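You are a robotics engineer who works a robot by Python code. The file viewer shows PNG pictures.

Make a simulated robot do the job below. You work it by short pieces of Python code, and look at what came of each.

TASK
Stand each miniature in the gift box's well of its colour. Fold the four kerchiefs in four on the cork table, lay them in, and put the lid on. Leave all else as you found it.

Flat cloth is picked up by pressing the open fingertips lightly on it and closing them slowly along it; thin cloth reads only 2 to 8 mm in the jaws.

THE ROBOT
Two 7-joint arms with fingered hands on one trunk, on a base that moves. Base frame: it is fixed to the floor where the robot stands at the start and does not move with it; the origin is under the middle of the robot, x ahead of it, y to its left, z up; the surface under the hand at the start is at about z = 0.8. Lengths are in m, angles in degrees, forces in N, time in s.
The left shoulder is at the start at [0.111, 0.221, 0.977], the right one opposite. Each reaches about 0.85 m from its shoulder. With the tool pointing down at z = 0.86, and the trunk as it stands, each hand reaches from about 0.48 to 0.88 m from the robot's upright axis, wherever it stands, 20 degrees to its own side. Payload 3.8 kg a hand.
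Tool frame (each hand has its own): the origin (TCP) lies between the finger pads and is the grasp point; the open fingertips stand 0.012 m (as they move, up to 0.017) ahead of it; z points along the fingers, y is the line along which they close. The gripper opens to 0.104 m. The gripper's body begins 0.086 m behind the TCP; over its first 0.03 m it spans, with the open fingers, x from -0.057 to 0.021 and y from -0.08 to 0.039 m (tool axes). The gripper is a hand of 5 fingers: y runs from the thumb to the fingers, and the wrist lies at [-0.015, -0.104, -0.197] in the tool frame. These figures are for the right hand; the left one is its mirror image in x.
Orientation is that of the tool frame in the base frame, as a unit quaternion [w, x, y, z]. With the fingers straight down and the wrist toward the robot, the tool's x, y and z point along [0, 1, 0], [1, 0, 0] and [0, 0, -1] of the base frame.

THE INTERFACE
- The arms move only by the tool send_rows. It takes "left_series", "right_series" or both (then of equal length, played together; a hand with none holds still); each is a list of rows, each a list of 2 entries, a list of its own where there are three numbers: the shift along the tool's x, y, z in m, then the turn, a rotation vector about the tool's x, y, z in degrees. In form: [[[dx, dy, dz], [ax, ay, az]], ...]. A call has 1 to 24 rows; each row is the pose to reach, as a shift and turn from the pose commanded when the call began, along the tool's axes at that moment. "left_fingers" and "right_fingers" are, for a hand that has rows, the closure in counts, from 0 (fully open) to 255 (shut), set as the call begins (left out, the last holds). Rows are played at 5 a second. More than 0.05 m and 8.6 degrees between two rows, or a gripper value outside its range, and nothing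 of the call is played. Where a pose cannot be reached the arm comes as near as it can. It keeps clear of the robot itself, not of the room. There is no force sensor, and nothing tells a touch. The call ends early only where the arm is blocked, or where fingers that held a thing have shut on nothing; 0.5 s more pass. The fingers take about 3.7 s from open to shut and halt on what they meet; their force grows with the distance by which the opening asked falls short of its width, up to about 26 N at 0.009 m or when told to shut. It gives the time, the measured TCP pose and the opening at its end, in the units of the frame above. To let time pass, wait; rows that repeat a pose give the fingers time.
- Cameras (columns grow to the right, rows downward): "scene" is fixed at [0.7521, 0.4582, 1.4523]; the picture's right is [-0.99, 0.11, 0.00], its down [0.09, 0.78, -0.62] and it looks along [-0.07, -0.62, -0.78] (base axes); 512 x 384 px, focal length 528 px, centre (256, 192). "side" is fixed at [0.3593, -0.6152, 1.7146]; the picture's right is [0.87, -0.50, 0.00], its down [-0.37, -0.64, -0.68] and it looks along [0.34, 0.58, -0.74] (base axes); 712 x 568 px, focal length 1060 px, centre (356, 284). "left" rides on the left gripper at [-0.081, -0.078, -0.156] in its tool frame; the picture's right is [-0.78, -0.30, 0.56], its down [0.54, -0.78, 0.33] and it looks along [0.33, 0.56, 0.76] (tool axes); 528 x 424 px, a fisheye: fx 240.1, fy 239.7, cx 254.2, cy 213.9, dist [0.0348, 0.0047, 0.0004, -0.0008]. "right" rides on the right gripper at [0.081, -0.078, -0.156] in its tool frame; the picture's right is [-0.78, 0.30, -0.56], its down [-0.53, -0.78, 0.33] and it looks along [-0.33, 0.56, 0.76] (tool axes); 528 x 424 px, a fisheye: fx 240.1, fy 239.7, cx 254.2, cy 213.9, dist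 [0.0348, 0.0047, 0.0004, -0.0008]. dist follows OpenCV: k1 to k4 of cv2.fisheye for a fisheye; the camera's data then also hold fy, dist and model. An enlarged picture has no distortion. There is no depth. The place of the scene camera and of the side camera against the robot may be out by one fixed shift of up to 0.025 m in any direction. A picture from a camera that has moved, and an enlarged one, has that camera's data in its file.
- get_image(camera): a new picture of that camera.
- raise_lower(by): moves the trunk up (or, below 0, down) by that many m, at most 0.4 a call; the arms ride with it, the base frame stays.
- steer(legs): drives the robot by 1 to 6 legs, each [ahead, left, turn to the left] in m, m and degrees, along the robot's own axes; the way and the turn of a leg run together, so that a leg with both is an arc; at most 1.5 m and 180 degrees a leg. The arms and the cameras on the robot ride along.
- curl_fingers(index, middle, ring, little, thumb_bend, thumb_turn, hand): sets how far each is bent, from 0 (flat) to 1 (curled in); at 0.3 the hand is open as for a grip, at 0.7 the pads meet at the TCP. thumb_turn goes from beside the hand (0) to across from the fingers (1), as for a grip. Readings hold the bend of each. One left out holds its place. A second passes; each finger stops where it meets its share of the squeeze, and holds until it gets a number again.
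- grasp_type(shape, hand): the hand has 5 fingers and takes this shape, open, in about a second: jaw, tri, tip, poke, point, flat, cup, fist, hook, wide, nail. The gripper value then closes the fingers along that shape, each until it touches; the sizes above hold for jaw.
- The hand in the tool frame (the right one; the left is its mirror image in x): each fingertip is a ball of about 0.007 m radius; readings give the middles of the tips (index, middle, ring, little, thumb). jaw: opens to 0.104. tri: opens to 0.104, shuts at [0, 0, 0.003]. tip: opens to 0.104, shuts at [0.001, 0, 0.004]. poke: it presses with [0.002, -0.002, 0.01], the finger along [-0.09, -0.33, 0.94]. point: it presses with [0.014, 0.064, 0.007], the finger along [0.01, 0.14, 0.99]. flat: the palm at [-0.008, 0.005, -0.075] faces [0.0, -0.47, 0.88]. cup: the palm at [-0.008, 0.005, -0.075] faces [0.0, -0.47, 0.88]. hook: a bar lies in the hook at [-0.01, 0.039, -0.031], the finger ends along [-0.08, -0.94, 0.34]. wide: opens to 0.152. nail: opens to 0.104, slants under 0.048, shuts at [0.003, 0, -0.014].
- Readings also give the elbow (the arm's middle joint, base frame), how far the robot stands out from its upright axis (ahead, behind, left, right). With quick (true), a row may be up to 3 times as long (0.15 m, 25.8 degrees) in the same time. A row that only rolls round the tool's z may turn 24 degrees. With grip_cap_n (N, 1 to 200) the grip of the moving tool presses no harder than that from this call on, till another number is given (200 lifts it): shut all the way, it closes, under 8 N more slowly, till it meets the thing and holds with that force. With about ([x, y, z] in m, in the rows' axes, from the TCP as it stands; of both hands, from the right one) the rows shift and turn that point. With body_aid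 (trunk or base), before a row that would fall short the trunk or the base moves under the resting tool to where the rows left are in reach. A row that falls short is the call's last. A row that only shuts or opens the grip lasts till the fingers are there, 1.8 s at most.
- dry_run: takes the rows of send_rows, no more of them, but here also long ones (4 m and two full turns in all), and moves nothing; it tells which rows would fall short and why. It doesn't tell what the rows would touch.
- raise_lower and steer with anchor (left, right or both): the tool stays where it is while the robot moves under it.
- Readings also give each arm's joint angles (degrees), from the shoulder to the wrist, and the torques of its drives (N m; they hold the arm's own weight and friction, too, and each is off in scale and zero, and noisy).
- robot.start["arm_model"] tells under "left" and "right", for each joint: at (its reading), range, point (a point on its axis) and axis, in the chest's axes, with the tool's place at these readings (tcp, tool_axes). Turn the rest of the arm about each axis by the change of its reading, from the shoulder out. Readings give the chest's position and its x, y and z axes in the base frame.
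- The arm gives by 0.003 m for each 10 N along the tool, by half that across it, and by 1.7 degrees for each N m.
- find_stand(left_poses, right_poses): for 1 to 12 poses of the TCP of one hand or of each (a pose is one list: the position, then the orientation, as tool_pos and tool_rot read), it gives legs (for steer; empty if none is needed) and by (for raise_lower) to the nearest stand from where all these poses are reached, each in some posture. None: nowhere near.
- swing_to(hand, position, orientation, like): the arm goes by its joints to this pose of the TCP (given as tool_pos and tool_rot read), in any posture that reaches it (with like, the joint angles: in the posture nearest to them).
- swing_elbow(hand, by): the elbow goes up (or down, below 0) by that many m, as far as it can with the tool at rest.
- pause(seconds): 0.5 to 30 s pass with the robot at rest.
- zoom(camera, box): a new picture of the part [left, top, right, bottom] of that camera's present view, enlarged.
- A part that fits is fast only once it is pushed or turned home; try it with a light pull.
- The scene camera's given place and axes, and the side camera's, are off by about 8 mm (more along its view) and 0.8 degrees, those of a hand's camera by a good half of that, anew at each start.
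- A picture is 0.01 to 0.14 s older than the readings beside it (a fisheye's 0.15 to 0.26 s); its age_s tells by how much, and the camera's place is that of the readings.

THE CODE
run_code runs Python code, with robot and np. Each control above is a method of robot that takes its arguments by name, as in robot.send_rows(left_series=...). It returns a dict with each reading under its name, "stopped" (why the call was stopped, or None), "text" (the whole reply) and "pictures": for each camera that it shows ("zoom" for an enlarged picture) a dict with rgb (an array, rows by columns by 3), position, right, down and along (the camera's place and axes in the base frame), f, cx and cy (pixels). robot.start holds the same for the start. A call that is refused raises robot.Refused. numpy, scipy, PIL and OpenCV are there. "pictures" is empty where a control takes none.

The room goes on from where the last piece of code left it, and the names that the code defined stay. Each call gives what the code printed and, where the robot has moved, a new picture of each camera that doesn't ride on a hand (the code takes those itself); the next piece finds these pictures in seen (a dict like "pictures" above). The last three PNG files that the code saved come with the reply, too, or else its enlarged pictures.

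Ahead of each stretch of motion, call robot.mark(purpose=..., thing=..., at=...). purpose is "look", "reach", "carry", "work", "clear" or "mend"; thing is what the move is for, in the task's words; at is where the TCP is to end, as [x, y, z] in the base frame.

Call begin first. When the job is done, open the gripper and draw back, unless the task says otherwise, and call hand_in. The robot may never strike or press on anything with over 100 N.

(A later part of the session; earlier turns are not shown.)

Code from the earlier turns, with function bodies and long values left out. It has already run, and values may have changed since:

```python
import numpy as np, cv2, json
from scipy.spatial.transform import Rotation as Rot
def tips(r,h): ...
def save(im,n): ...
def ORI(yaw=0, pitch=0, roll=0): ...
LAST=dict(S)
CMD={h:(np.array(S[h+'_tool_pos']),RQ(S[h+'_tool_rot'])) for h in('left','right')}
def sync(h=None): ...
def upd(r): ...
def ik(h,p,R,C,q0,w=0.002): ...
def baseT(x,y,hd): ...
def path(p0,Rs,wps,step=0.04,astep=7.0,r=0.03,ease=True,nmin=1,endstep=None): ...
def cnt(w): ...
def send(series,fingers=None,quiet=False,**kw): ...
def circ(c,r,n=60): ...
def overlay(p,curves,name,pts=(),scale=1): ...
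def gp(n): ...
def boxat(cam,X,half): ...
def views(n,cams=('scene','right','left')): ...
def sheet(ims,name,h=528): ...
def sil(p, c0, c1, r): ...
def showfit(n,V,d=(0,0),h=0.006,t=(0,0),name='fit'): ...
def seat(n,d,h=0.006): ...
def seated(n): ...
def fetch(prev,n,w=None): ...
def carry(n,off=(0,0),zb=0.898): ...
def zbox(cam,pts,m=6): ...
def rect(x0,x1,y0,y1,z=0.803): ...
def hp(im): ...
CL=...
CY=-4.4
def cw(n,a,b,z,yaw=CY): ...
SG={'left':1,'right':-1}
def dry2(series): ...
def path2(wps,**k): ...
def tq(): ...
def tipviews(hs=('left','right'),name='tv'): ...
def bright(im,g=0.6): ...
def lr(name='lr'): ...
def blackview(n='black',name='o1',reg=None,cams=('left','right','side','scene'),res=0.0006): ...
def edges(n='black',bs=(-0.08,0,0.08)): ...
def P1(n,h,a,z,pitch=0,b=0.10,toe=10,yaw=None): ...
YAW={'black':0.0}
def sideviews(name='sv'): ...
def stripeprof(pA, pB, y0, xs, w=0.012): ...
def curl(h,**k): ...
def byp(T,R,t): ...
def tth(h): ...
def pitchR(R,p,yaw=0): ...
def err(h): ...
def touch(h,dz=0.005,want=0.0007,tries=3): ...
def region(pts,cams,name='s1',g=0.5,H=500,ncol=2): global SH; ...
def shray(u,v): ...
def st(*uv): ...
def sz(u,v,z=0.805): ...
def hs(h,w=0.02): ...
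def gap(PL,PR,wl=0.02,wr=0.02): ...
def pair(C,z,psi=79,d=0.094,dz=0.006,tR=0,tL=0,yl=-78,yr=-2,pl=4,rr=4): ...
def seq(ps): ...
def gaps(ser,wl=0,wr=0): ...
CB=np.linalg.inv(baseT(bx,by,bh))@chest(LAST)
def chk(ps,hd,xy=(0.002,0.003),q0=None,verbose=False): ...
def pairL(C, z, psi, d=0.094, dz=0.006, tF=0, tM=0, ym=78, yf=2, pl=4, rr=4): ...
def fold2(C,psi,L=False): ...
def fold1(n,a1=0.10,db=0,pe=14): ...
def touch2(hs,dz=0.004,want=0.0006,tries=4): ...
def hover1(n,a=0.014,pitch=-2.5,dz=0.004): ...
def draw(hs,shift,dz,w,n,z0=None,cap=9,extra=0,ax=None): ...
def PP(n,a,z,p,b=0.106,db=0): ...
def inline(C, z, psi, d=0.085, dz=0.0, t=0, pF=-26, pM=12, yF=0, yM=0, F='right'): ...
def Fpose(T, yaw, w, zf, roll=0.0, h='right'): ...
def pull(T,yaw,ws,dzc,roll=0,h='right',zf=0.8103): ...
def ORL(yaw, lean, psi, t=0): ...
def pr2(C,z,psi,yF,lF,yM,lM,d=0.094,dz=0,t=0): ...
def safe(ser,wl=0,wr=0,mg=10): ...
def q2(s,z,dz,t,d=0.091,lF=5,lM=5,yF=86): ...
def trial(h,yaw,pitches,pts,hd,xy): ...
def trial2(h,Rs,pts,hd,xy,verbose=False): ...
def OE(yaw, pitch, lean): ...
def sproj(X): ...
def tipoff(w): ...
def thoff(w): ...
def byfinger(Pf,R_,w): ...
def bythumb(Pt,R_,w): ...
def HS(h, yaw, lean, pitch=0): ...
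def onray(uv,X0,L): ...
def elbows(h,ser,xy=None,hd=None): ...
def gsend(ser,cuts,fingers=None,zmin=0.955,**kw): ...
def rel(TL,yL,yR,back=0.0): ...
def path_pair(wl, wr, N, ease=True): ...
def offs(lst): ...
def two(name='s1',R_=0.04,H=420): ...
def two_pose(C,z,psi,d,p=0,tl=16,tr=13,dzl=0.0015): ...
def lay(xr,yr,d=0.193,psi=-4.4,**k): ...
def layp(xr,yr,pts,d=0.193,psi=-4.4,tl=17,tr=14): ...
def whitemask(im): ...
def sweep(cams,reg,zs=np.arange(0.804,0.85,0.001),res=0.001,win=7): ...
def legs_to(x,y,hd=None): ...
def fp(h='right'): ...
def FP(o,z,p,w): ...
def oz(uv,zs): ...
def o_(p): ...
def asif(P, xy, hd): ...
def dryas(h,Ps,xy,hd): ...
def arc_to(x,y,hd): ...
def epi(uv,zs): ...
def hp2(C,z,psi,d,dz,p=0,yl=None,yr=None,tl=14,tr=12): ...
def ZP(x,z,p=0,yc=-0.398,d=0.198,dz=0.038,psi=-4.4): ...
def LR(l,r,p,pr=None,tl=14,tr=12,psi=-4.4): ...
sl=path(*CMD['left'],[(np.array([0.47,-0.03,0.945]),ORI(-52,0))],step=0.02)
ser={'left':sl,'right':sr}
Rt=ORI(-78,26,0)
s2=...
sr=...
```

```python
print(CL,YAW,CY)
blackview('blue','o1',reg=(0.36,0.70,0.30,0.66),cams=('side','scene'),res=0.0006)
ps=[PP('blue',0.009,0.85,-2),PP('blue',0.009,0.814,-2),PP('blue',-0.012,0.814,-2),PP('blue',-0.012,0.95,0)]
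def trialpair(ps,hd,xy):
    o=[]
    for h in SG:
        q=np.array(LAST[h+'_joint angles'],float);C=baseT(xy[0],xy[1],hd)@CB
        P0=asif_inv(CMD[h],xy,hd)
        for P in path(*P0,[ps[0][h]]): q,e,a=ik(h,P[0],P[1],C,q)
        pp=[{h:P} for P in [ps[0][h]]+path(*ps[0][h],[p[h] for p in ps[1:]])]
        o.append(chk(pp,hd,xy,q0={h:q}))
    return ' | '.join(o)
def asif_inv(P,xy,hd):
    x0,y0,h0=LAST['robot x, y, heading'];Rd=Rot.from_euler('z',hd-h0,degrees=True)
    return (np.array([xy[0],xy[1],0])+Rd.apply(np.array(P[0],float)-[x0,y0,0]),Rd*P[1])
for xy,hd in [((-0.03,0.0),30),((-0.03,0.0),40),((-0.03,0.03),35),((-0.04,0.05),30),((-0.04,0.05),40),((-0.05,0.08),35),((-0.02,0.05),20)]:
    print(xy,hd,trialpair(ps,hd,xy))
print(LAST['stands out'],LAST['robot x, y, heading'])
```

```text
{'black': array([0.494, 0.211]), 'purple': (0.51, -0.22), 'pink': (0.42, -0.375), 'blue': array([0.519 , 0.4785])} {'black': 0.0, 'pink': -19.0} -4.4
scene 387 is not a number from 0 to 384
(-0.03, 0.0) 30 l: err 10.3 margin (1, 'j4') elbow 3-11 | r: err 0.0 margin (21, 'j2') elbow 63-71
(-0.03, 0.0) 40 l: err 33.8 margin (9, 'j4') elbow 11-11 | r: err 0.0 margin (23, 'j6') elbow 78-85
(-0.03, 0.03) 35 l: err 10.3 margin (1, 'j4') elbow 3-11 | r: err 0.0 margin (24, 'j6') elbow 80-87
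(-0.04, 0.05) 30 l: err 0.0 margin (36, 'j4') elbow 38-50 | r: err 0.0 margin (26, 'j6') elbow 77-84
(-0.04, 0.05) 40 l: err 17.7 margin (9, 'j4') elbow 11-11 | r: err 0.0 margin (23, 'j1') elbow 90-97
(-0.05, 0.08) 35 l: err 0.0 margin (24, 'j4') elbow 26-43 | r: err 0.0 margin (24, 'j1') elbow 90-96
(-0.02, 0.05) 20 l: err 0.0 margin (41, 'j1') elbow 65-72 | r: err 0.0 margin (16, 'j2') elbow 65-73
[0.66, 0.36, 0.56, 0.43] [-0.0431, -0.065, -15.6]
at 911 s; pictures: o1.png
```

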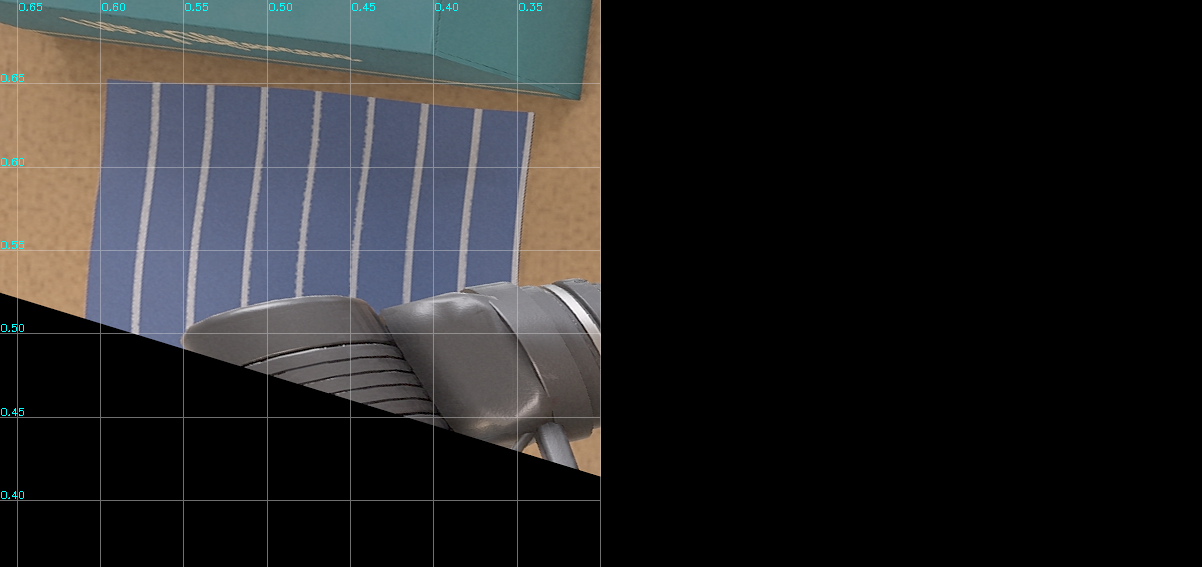

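```python
for xy,hd in [((-0.015,0.02),18),((-0.01,0.0),18),((-0.02,0.02),14)]: print(xy,hd,trialpair(ps,hd,xy))
robot.mark(purpose='reach',thing='blue kerchief',at=[0.52,0.375,0.815])
r=upd(robot.steer(legs=[arc_to(-0.018,0.02,18)]));sync();print(r['stopped'],LAST['robot x, y, heading'],CMD['right'][0],CMD['left'][0],LAST['left_elbow'],LAST['stands out'])
a=robot.get_image(camera='left')['pictures']['left']['rgb'];b=robot.get_image(camera='right')['pictures']['right']['rgb']
save(bright(np.hstack([a,b])),'s2')
blackview('blue','o1',reg=(0.34,0.70,0.30,0.66),cams=('side','left','right'),res=0.0006)
```

```text
(-0.015, 0.02) 18 l: err 0.0 margin (39, 'j6') elbow 61-68 | r: err 0.0 margin (5, 'j2') elbow 51-61
(-0.01, 0.0) 18 l: err 0.0 margin (38, 'j6') elbow 56-64 | r: err 3.2 margin (1, 'j2') elbow 44-53
(-0.02, 0.02) 14 l: err 0.0 margin (38, 'j6') elbow 63-71 | r: err 8.3 margin (1, 'j2') elbow 46-52
None [-0.024, 0.0203, 17.5] [0.5972 0.106  0.9252] [0.392  0.3307 0.9445] [0.039, 0.551, 1.034] [0.66, 0.35, 0.56, 0.43]
at 913 s; pictures: scene, side, s2.png, o1.png
```

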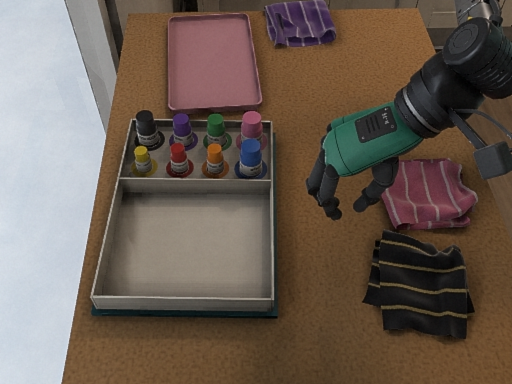

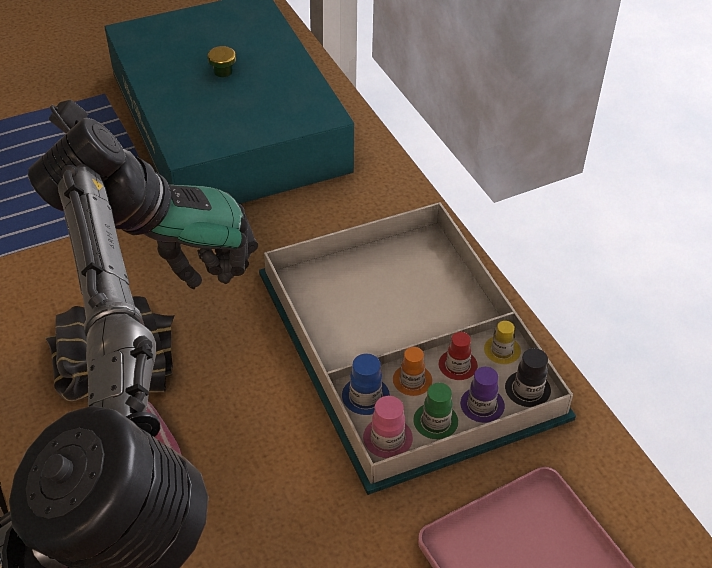

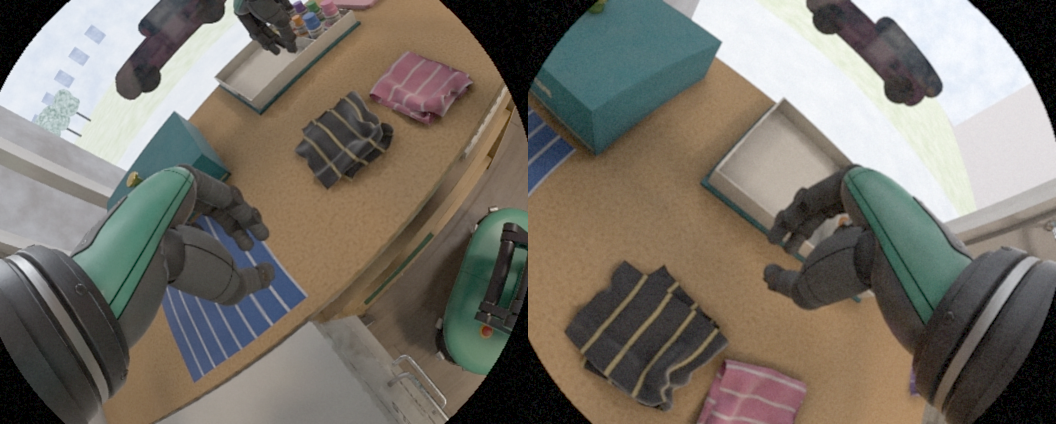

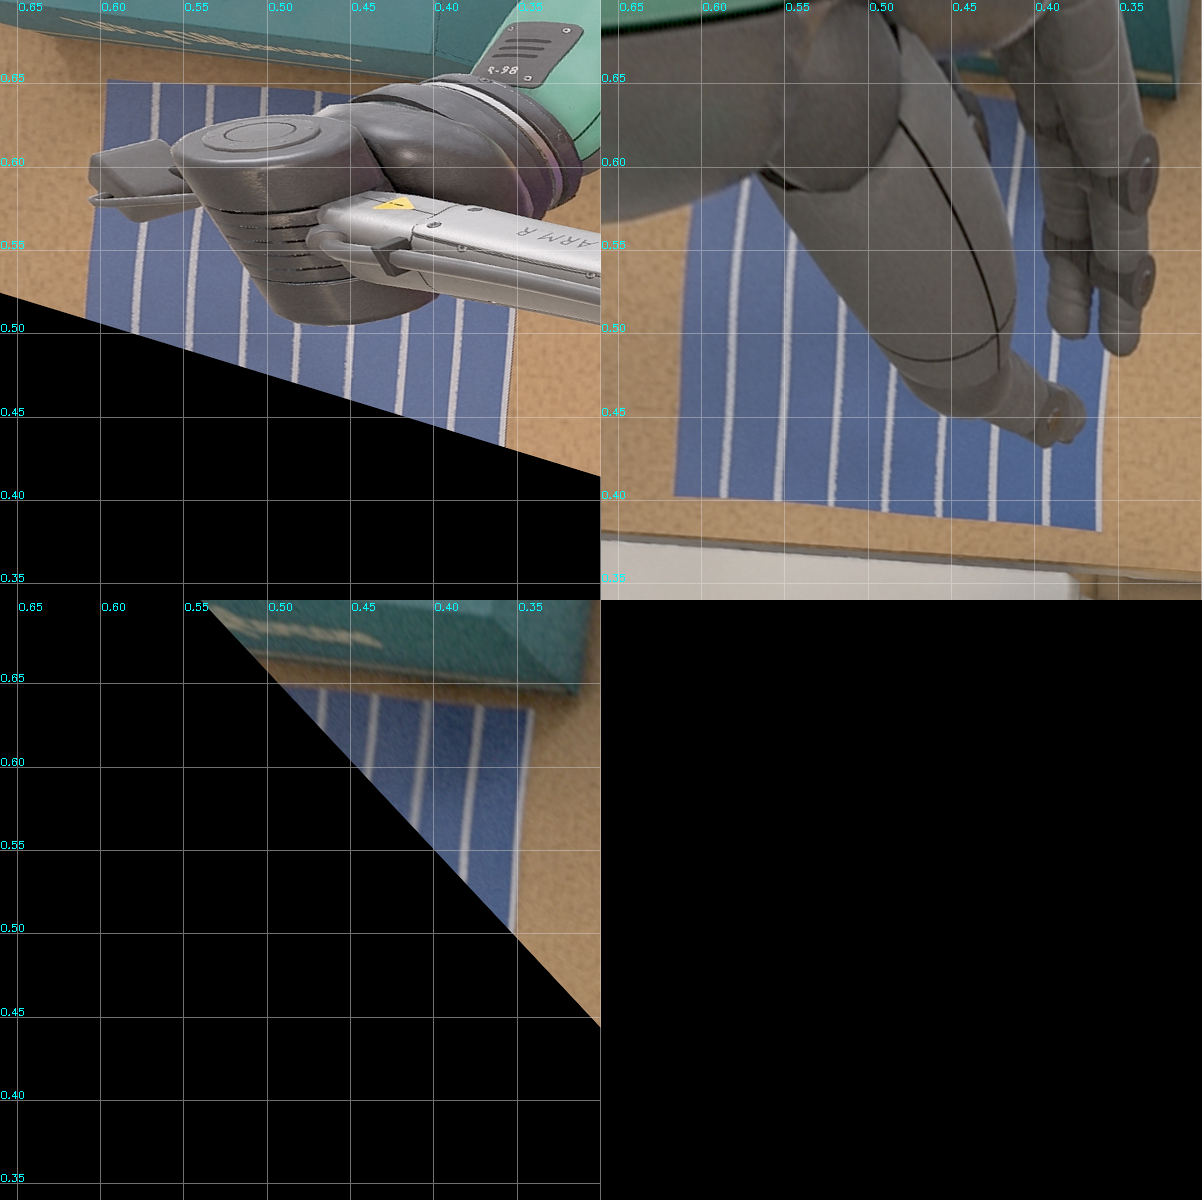

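```python
CL['blue']=np.array([0.5173,0.478]);n='blue'
HB={'left':P1(n,'left',0.008,0.8215,-0.5,0.110,10),'right':P1(n,'right',0.008,0.8205,-2.0,0.110,10)}
wps={h:[(HB[h][0]+np.array([-0.012,-0.02,0.055]),HB[h][1]),HB[h]] for h in SG}
ser=path2(wps,step=0.028,r=0.03)
print(len(ser['left']),{h:elbows(h,ser[h][::3]) for h in SG})
if safe(ser,0.05,0.05):
    robot.mark(purpose='reach',thing='blue kerchief',at=HB['right'][0].round(3).tolist())
    send(ser,{h:cnt(0.05) for h in SG},grip_cap_n=9);print({h:np.round(tips(LAST,h)[[0,1,4]],4).tolist() for h in SG})
two(R_=0.05)
blackview('blue','o1',reg=(0.34,0.70,0.30,0.66),cams=('left','right'),res=0.0006)
```

```text
14 {'left': [(np.float64(1.032), -71, 0), (np.float64(1.024), -69, 0), (np.float64(1.02), -66, 0), (np.float64(1.017), -66, 0), (np.float64(1.0), -62, 0)], 'right': [(np.float64(1.122), -82, 0), (np.float64(1.122), -81, 0), (np.float64(1.114), -81, 0), (np.float64(1.097), -81, 0), (np.float64(1.061), -77, 0)]}
gap 29 ['every row is in reach']
t=916.7 stopped=None
 left: pos [0.5338, 0.5858, 0.8212] err_mm [ 0.1 -1.3 -0.3] rot_err [-0.   0.2 -0.1] open 0.0491 q [117.2, 57.4, -92.7, 64.2, 108.8, -61.3, -28.8]
 right: pos [0.5177, 0.3676, 0.8209] err_mm [ 0.9 -0.1  0.4] rot_err [-0.   0.  -0.1] open 0.0491 q [119.0, -13.2, -92.8, 58.2, 64.4, -86.0, 84.5] left joints allow a turn about the tool's z of: [30.0, -140.0] right joints allow a turn about the tool's z of: [10.0, -110.0]
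{'left': [[0.5631, 0.5694, 0.8171], [0.5673, 0.5856, 0.8163], [0.5009, 0.594, 0.8181]], 'right': [[0.5485, 0.3794, 0.8163], [0.5505, 0.3615, 0.8155], [0.4845, 0.3647, 0.8188]]}
at 917 s; pictures: scene, side, s1.png, o1.png
```

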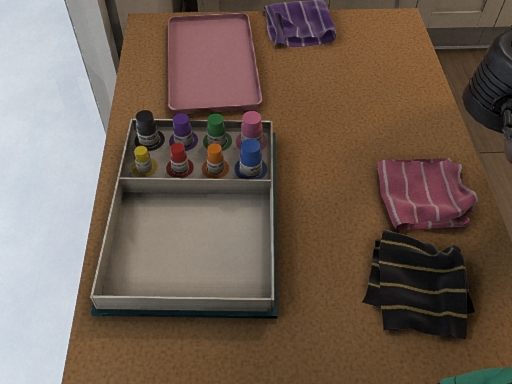

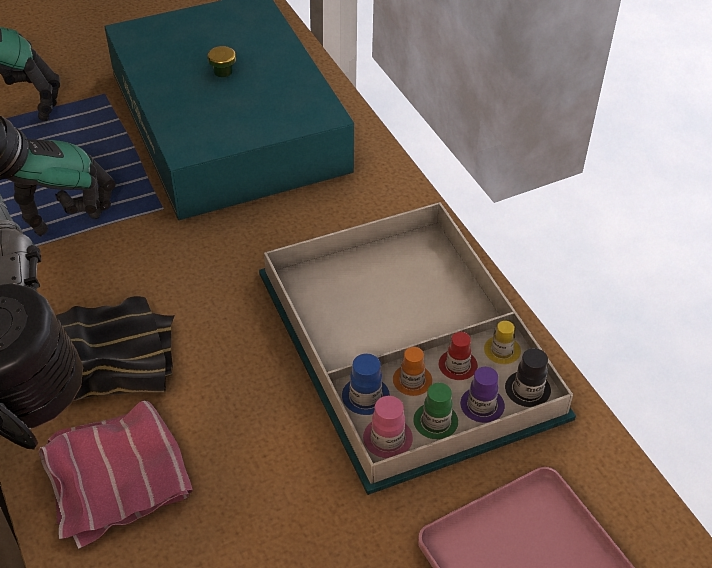

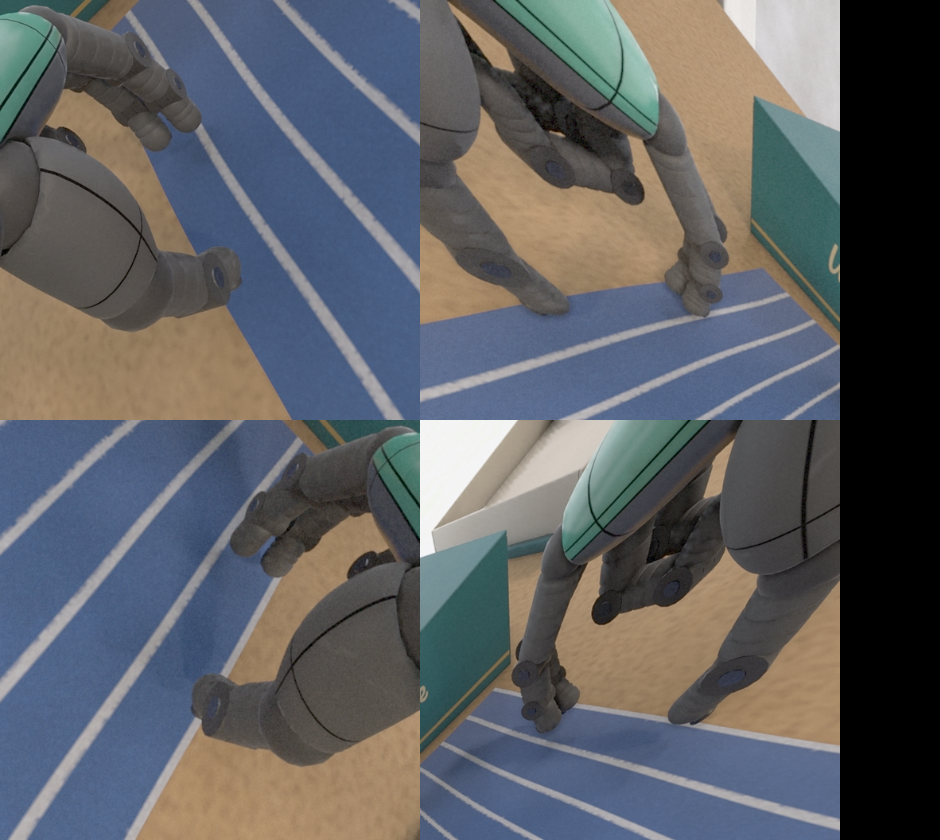

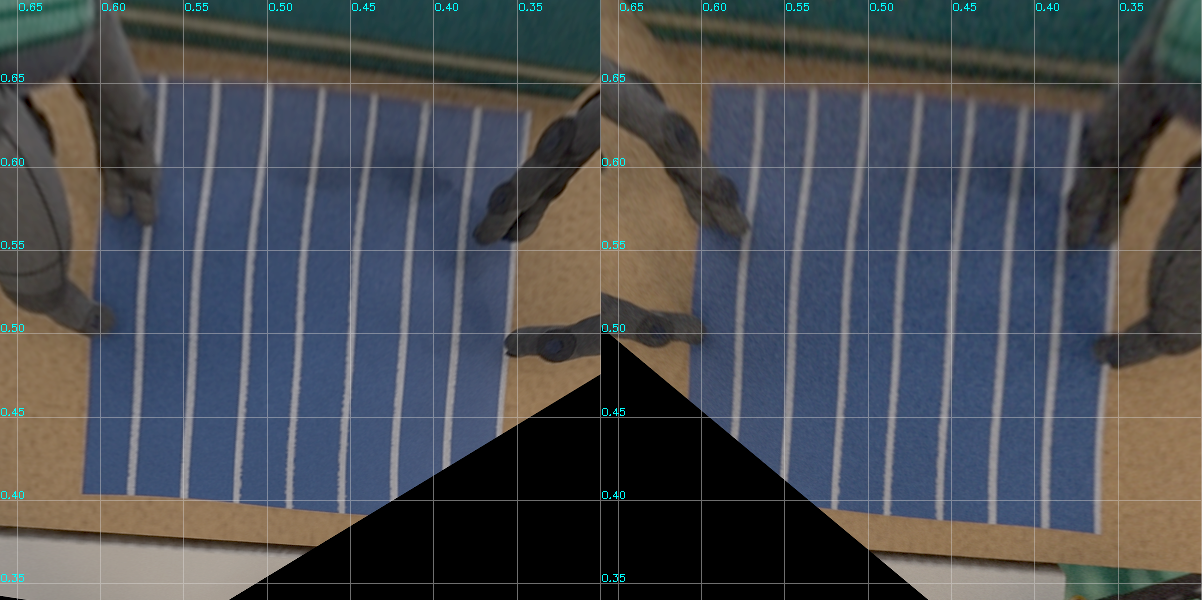

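```python
zt=touch2(list(SG),0.0052,want=0.0008);print(zt,{h:np.round(tips(LAST,h)[[0,1,4]],4).tolist() for h in SG})
axm=-cw(n,1,0,0)+cw(n,0,0,0)
robot.mark(purpose='work',thing='blue kerchief',at=(CMD['right'][0]-[0.02,0,0]).round(3).tolist())
draw(list(SG),0.014,-0.0012,0.021,5,zt,ax=axm)
two(R_=0.05)
blackview('blue','o1',reg=(0.34,0.70,0.30,0.66),cams=('left','right'),res=0.0006)
```

```text
left z 0.8163 press 0.3 tips [0.8122 0.8114 0.8132]
right z 0.8153 press 0.5 tips [0.8116 0.8108 0.8141]
left z 0.8153 press 0.9 tips [0.812  0.8124 0.8127]
{'left': np.float64(0.8153999999999999), 'right': np.float64(0.8153)} {'left': [[0.5631, 0.5697, 0.812], [0.5674, 0.5849, 0.8124], [0.5009, 0.5943, 0.8127]], 'right': [[0.5478, 0.3784, 0.8114], [0.5498, 0.3605, 0.8106], [0.4838, 0.3637, 0.8139]]}
left t 919.6 None open 0.0175 err [-0.3 -1.5  1. ] [[0.5296, 0.5746, 0.8109], [0.5363, 0.5914, 0.8118], [0.5091, 0.5872, 0.814]]
right t 919.6 None open 0.0199 err [ 0.7 -0.6  0.5] [[0.5198, 0.3771, 0.8102], [0.5219, 0.3614, 0.81], [0.4857, 0.366, 0.8127]]
at 920 s; pictures: scene, side, s1.png, o1.png
```

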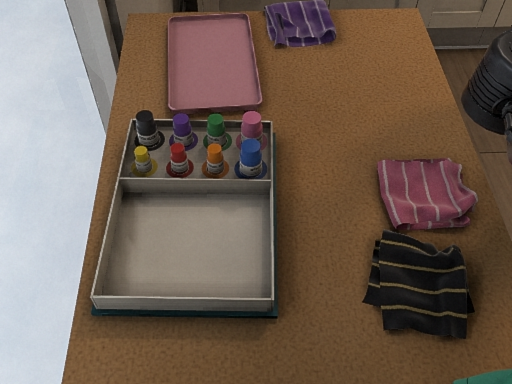

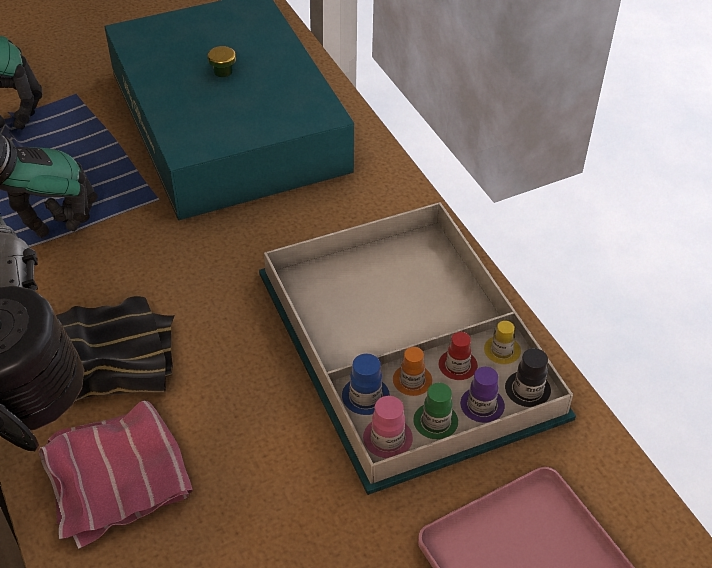

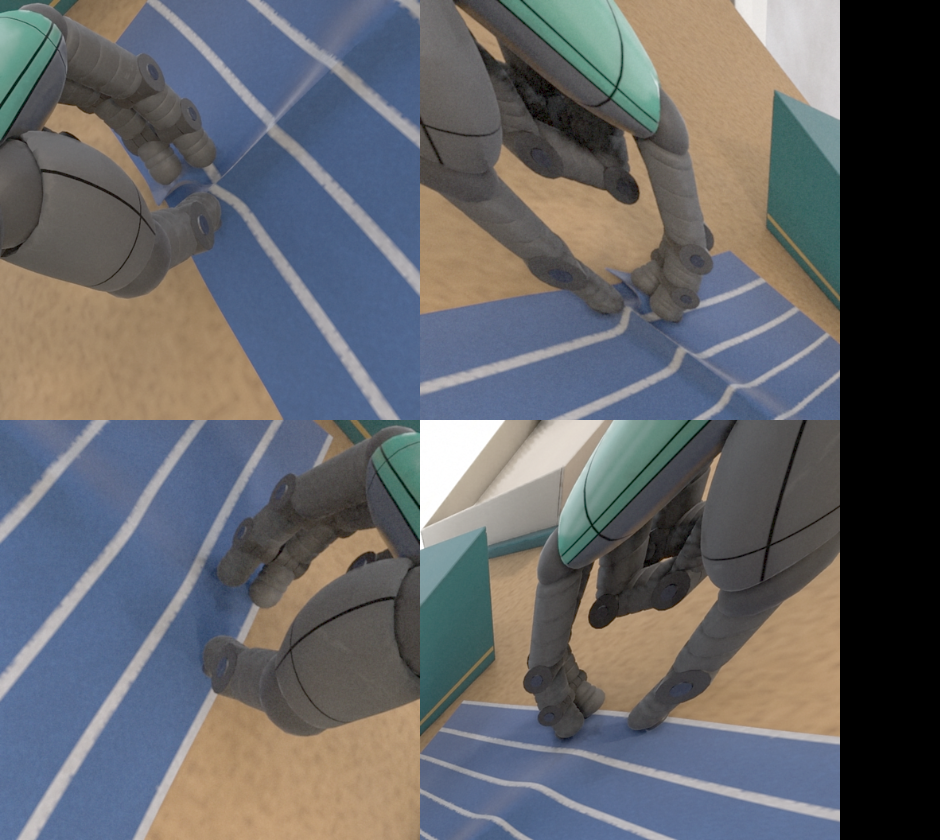

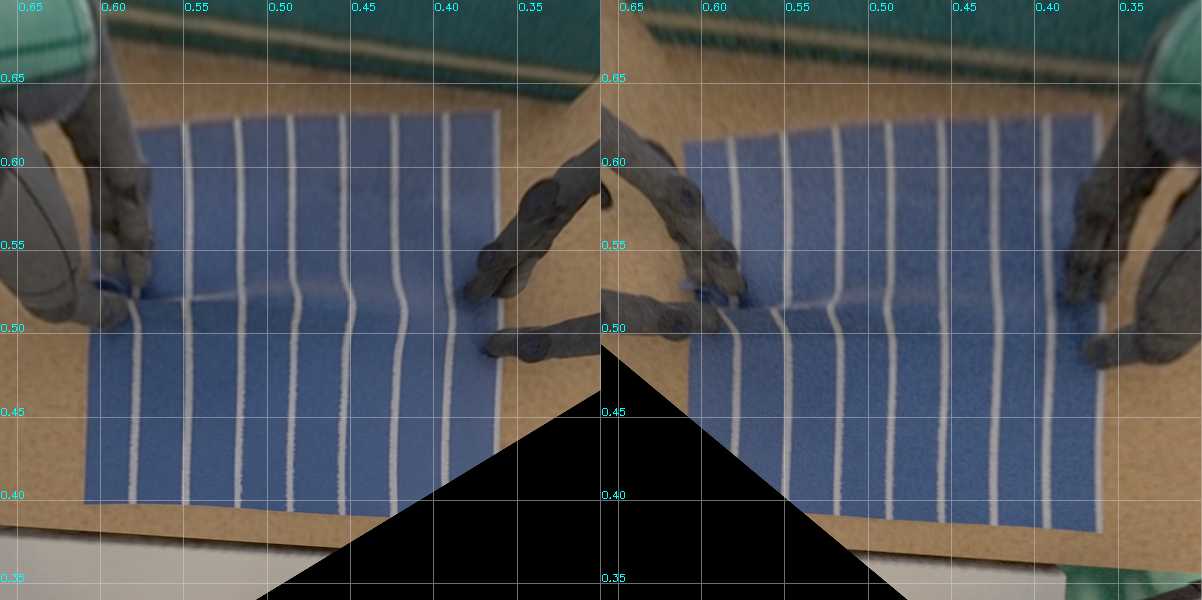

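```python
Rr=P1(n,'right',0,0,-3.6,0.11,10)[1];G_=np.array([0.5125,0.3785,0.8190])
pr=CMD['right'][0];pl,Rl=CMD['left'];d_=np.r_[axm[:2],0]
ser={'right':[(pr+[0,0,0.004],CMD['right'][1])]+[(pr+(G_-pr)*k/5+[0,0,0.003*(1-k/5)+0.001],Rr) for k in range(1,6)]+[(G_,Rr)],
     'left':[(pl+d_*0.006*min(k/3,1)+[0,0,-0.0002],Rl) for k in range(0,7)]}
robot.mark(purpose='mend',thing='blue kerchief',at=G_.round(3).tolist())
if safe(ser,0.02,0.05):
    send({'right':ser['right'][:1]},quiet=True)
    send({h:v[1:] for h,v in ser.items()},{'left':255,'right':cnt(0.05)},quiet=True,grip_cap_n=9)
    print(LAST['stopped'],{h:(LAST[h+'_opening'],np.round(tips(LAST,h)[[0,1,4]],4).tolist()) for h in SG})
    zt=touch2(['right'],0.0032,want=0.001);print(zt)
two(R_=0.05)
```

```text
gap 24 ['every row is in reach']
None {'left': (0.0, [[0.5154, 0.5766, 0.8121], [0.5276, 0.5923, 0.8136], [0.5089, 0.5917, 0.813]]), 'right': (0.0495, [[0.5427, 0.39, 0.8146], [0.5445, 0.3716, 0.8147], [0.4795, 0.3744, 0.8186]])}
right z 0.8158 press 0.1 tips [0.8115 0.8116 0.8155]
right z 0.8148 press 0.1 tips [0.8105 0.8106 0.8145]
right z 0.8138 press 0.7 tips [0.8101 0.8102 0.8141]
{'right': np.float64(0.8138)}
at 924 s; pictures: scene, side, s1.png
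```

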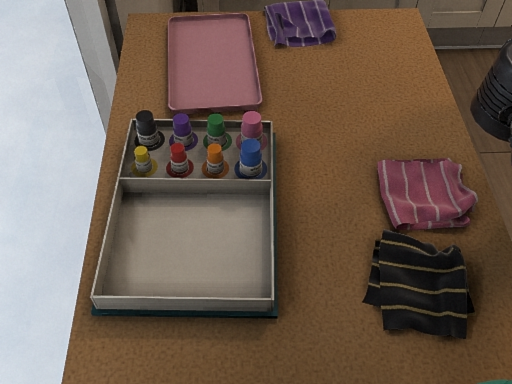

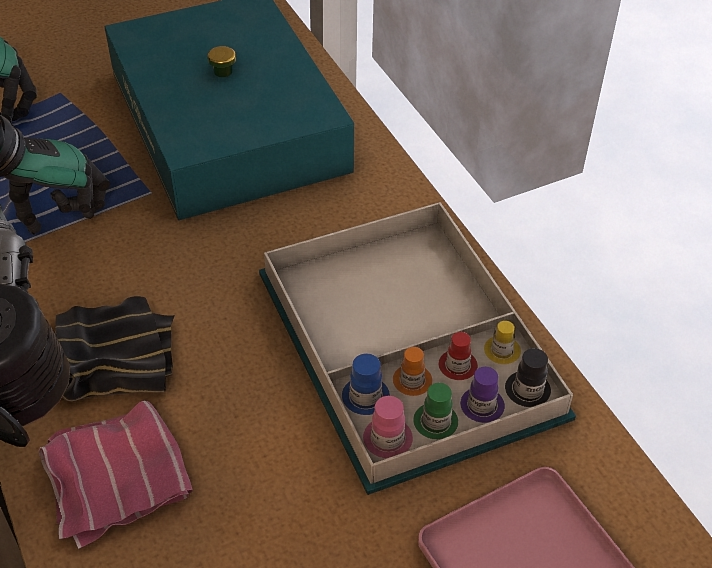

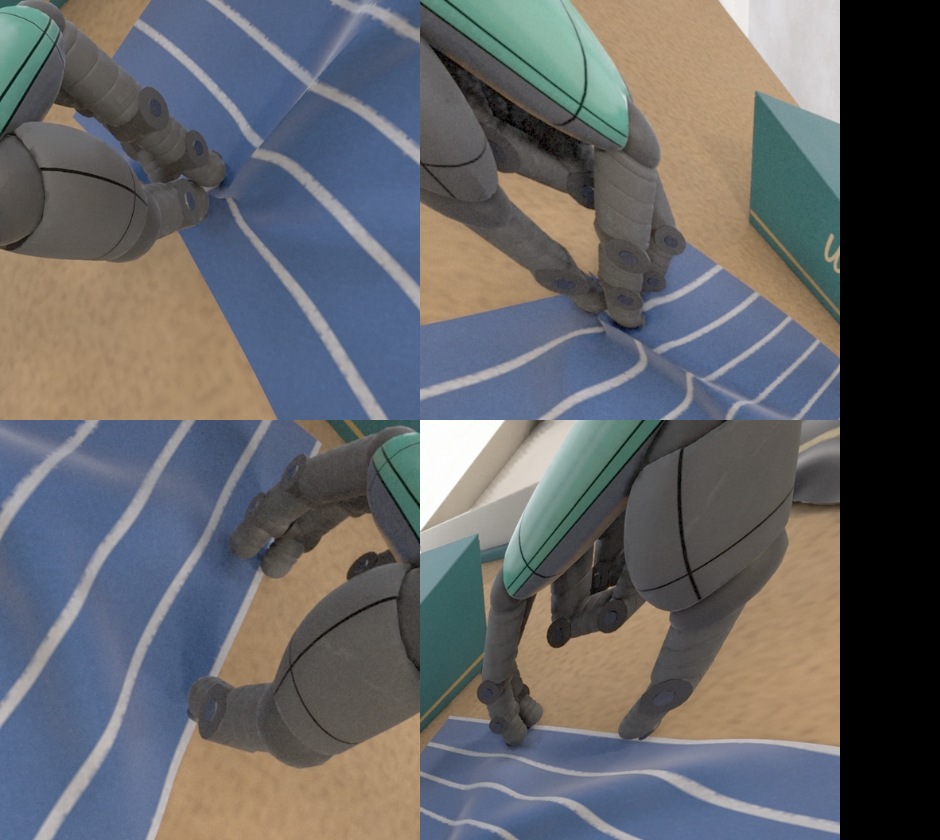

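```python
blackview('blue','o1',reg=(0.36,0.66,0.33,0.63),cams=('left','right','side'),res=0.0005)
region(rect(0.49,0.55,0.55,0.62,0.805)+rect(0.49,0.55,0.55,0.62,0.825),['left','right','side'],'s1',H=500,g=0.45)
```

```text
at 924 s; pictures: o1.png, s1.png
```

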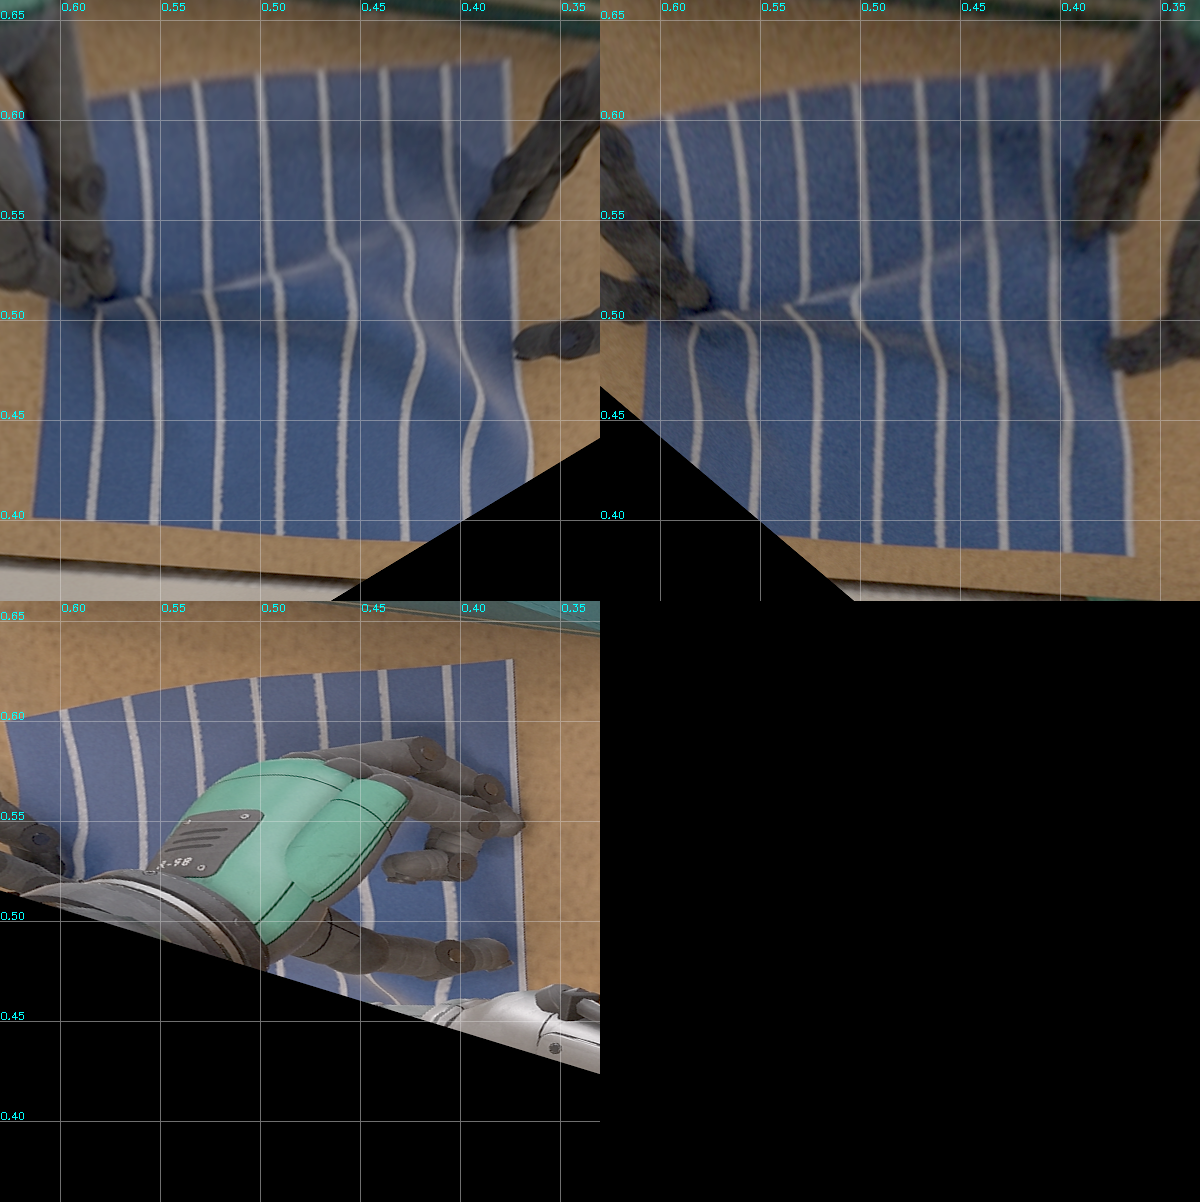

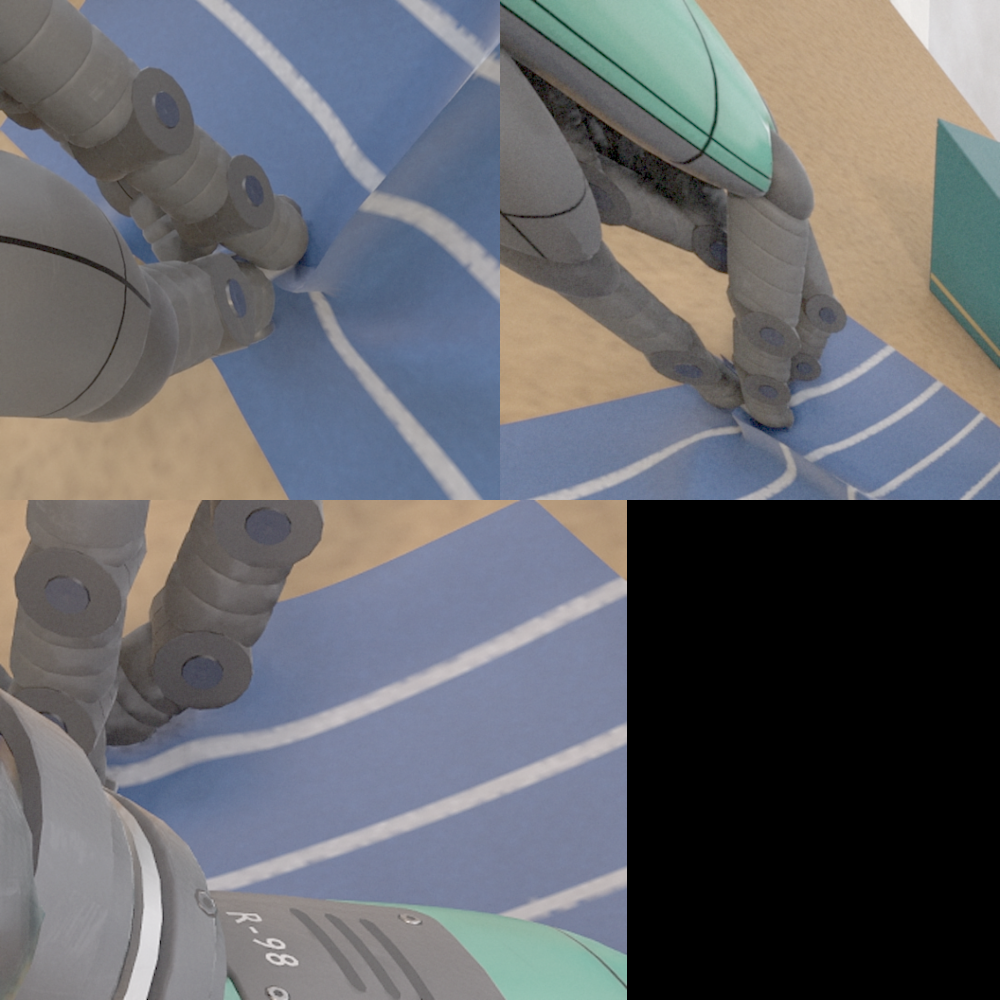

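```python
Rr=P1(n,'right',0,0,-3.1,0.11,10)[1];pr=CMD['right'][0].copy();G_=np.array([0.5115,0.3915,0.8134])
rows=[(pr+[0,0.001,0.005],Rr),((pr+G_)/2+[0,0,0.007],Rr),(G_+[0,0,0.006],Rr),(G_+[0,0,0.002],Rr),(G_,Rr)]
if safe({'right':rows},0.0,0.05):
    send({'right':rows},quiet=True);print(np.round(err('right')*1000,1),np.round(tips(LAST,'right')[[0,1,4]],4).tolist())
    robot.mark(purpose='work',thing='blue kerchief',at=(G_-[0.02,0,0]).round(3).tolist())
    draw(['right'],0.014,-0.0011,0.021,5)
two(R_=0.05)
blackview('blue','o1',reg=(0.36,0.66,0.33,0.63),cams=('left','right'),res=0.0005)
```

```text
gap 10 ['every row is in reach']
[ 0.6 -0.8  1.9] [[0.5426, 0.4034, 0.8102], [0.5444, 0.385, 0.8103], [0.4793, 0.3878, 0.8134]]
right t 926.9 None open 0.0207 err [ 0.7 -1.   1.1] [[0.5088, 0.3983, 0.8102], [0.5137, 0.3818, 0.8101], [0.4876, 0.3888, 0.813]]
at 927 s; pictures: scene, side, s1.png, o1.png
```

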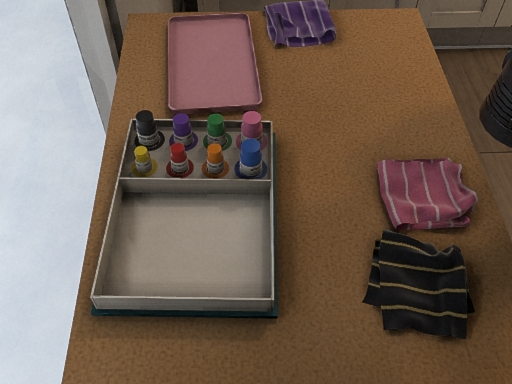

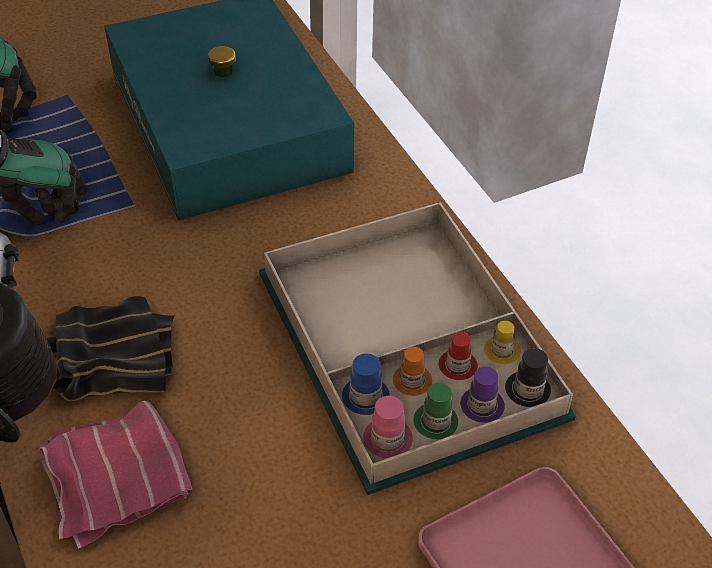

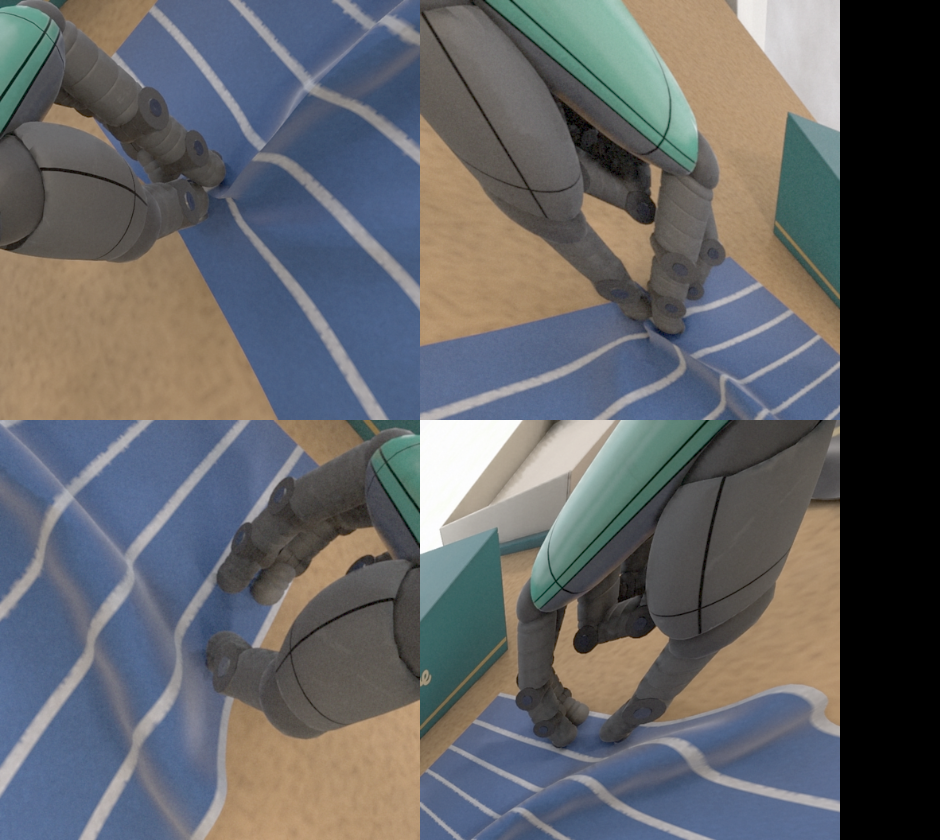

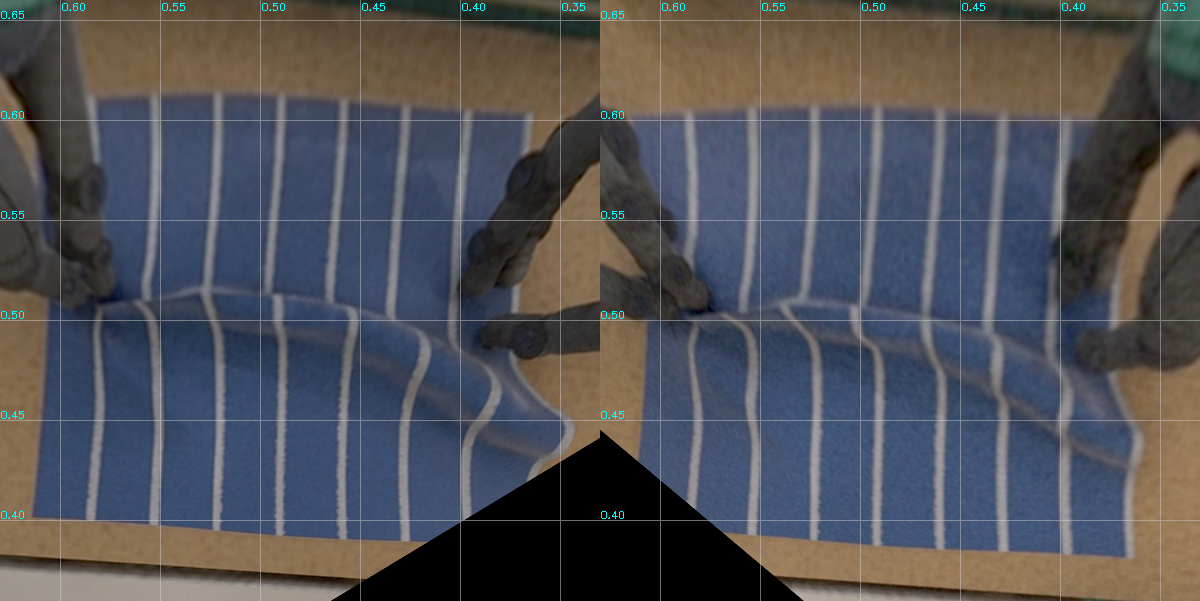

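```python
pr,Rr=CMD['right'];G_=np.array([0.5115,0.3900,0.8134])
rows=[(pr+(G_-pr)*k/5,Rr) for k in range(1,6)]
R2=P1(n,'right',0,0,-1.7,0.11,10)[1]
robot.mark(purpose='mend',thing='blue kerchief',at=G_.round(3).tolist())
send({'right':rows},{'right':cnt(0.05)},quiet=True,grip_cap_n=9);print(np.round(err('right')*1000,1),np.round(tips(LAST,'right')[[0,1,4]],4).tolist())
send({'right':[(G_+[0,0,-0.0008],R2)]},quiet=True);print(np.round(err('right')*1000,1),np.round(tips(LAST,'right')[[0,1,4]],4).tolist())
two(R_=0.05)
blackview('blue','o1',reg=(0.36,0.66,0.33,0.63),cams=('left','right'),res=0.0005)
```

```text
[ 0.7 -0.9  1.5] [[0.5443, 0.4012, 0.8089], [0.543, 0.384, 0.8105], [0.4811, 0.3857, 0.8126]]
[-0.1 -0.7  1.9] [[0.5425, 0.4007, 0.81], [0.5446, 0.3835, 0.8102], [0.4779, 0.3859, 0.8117]]
at 929 s; pictures: scene, side, s1.png, o1.png
```

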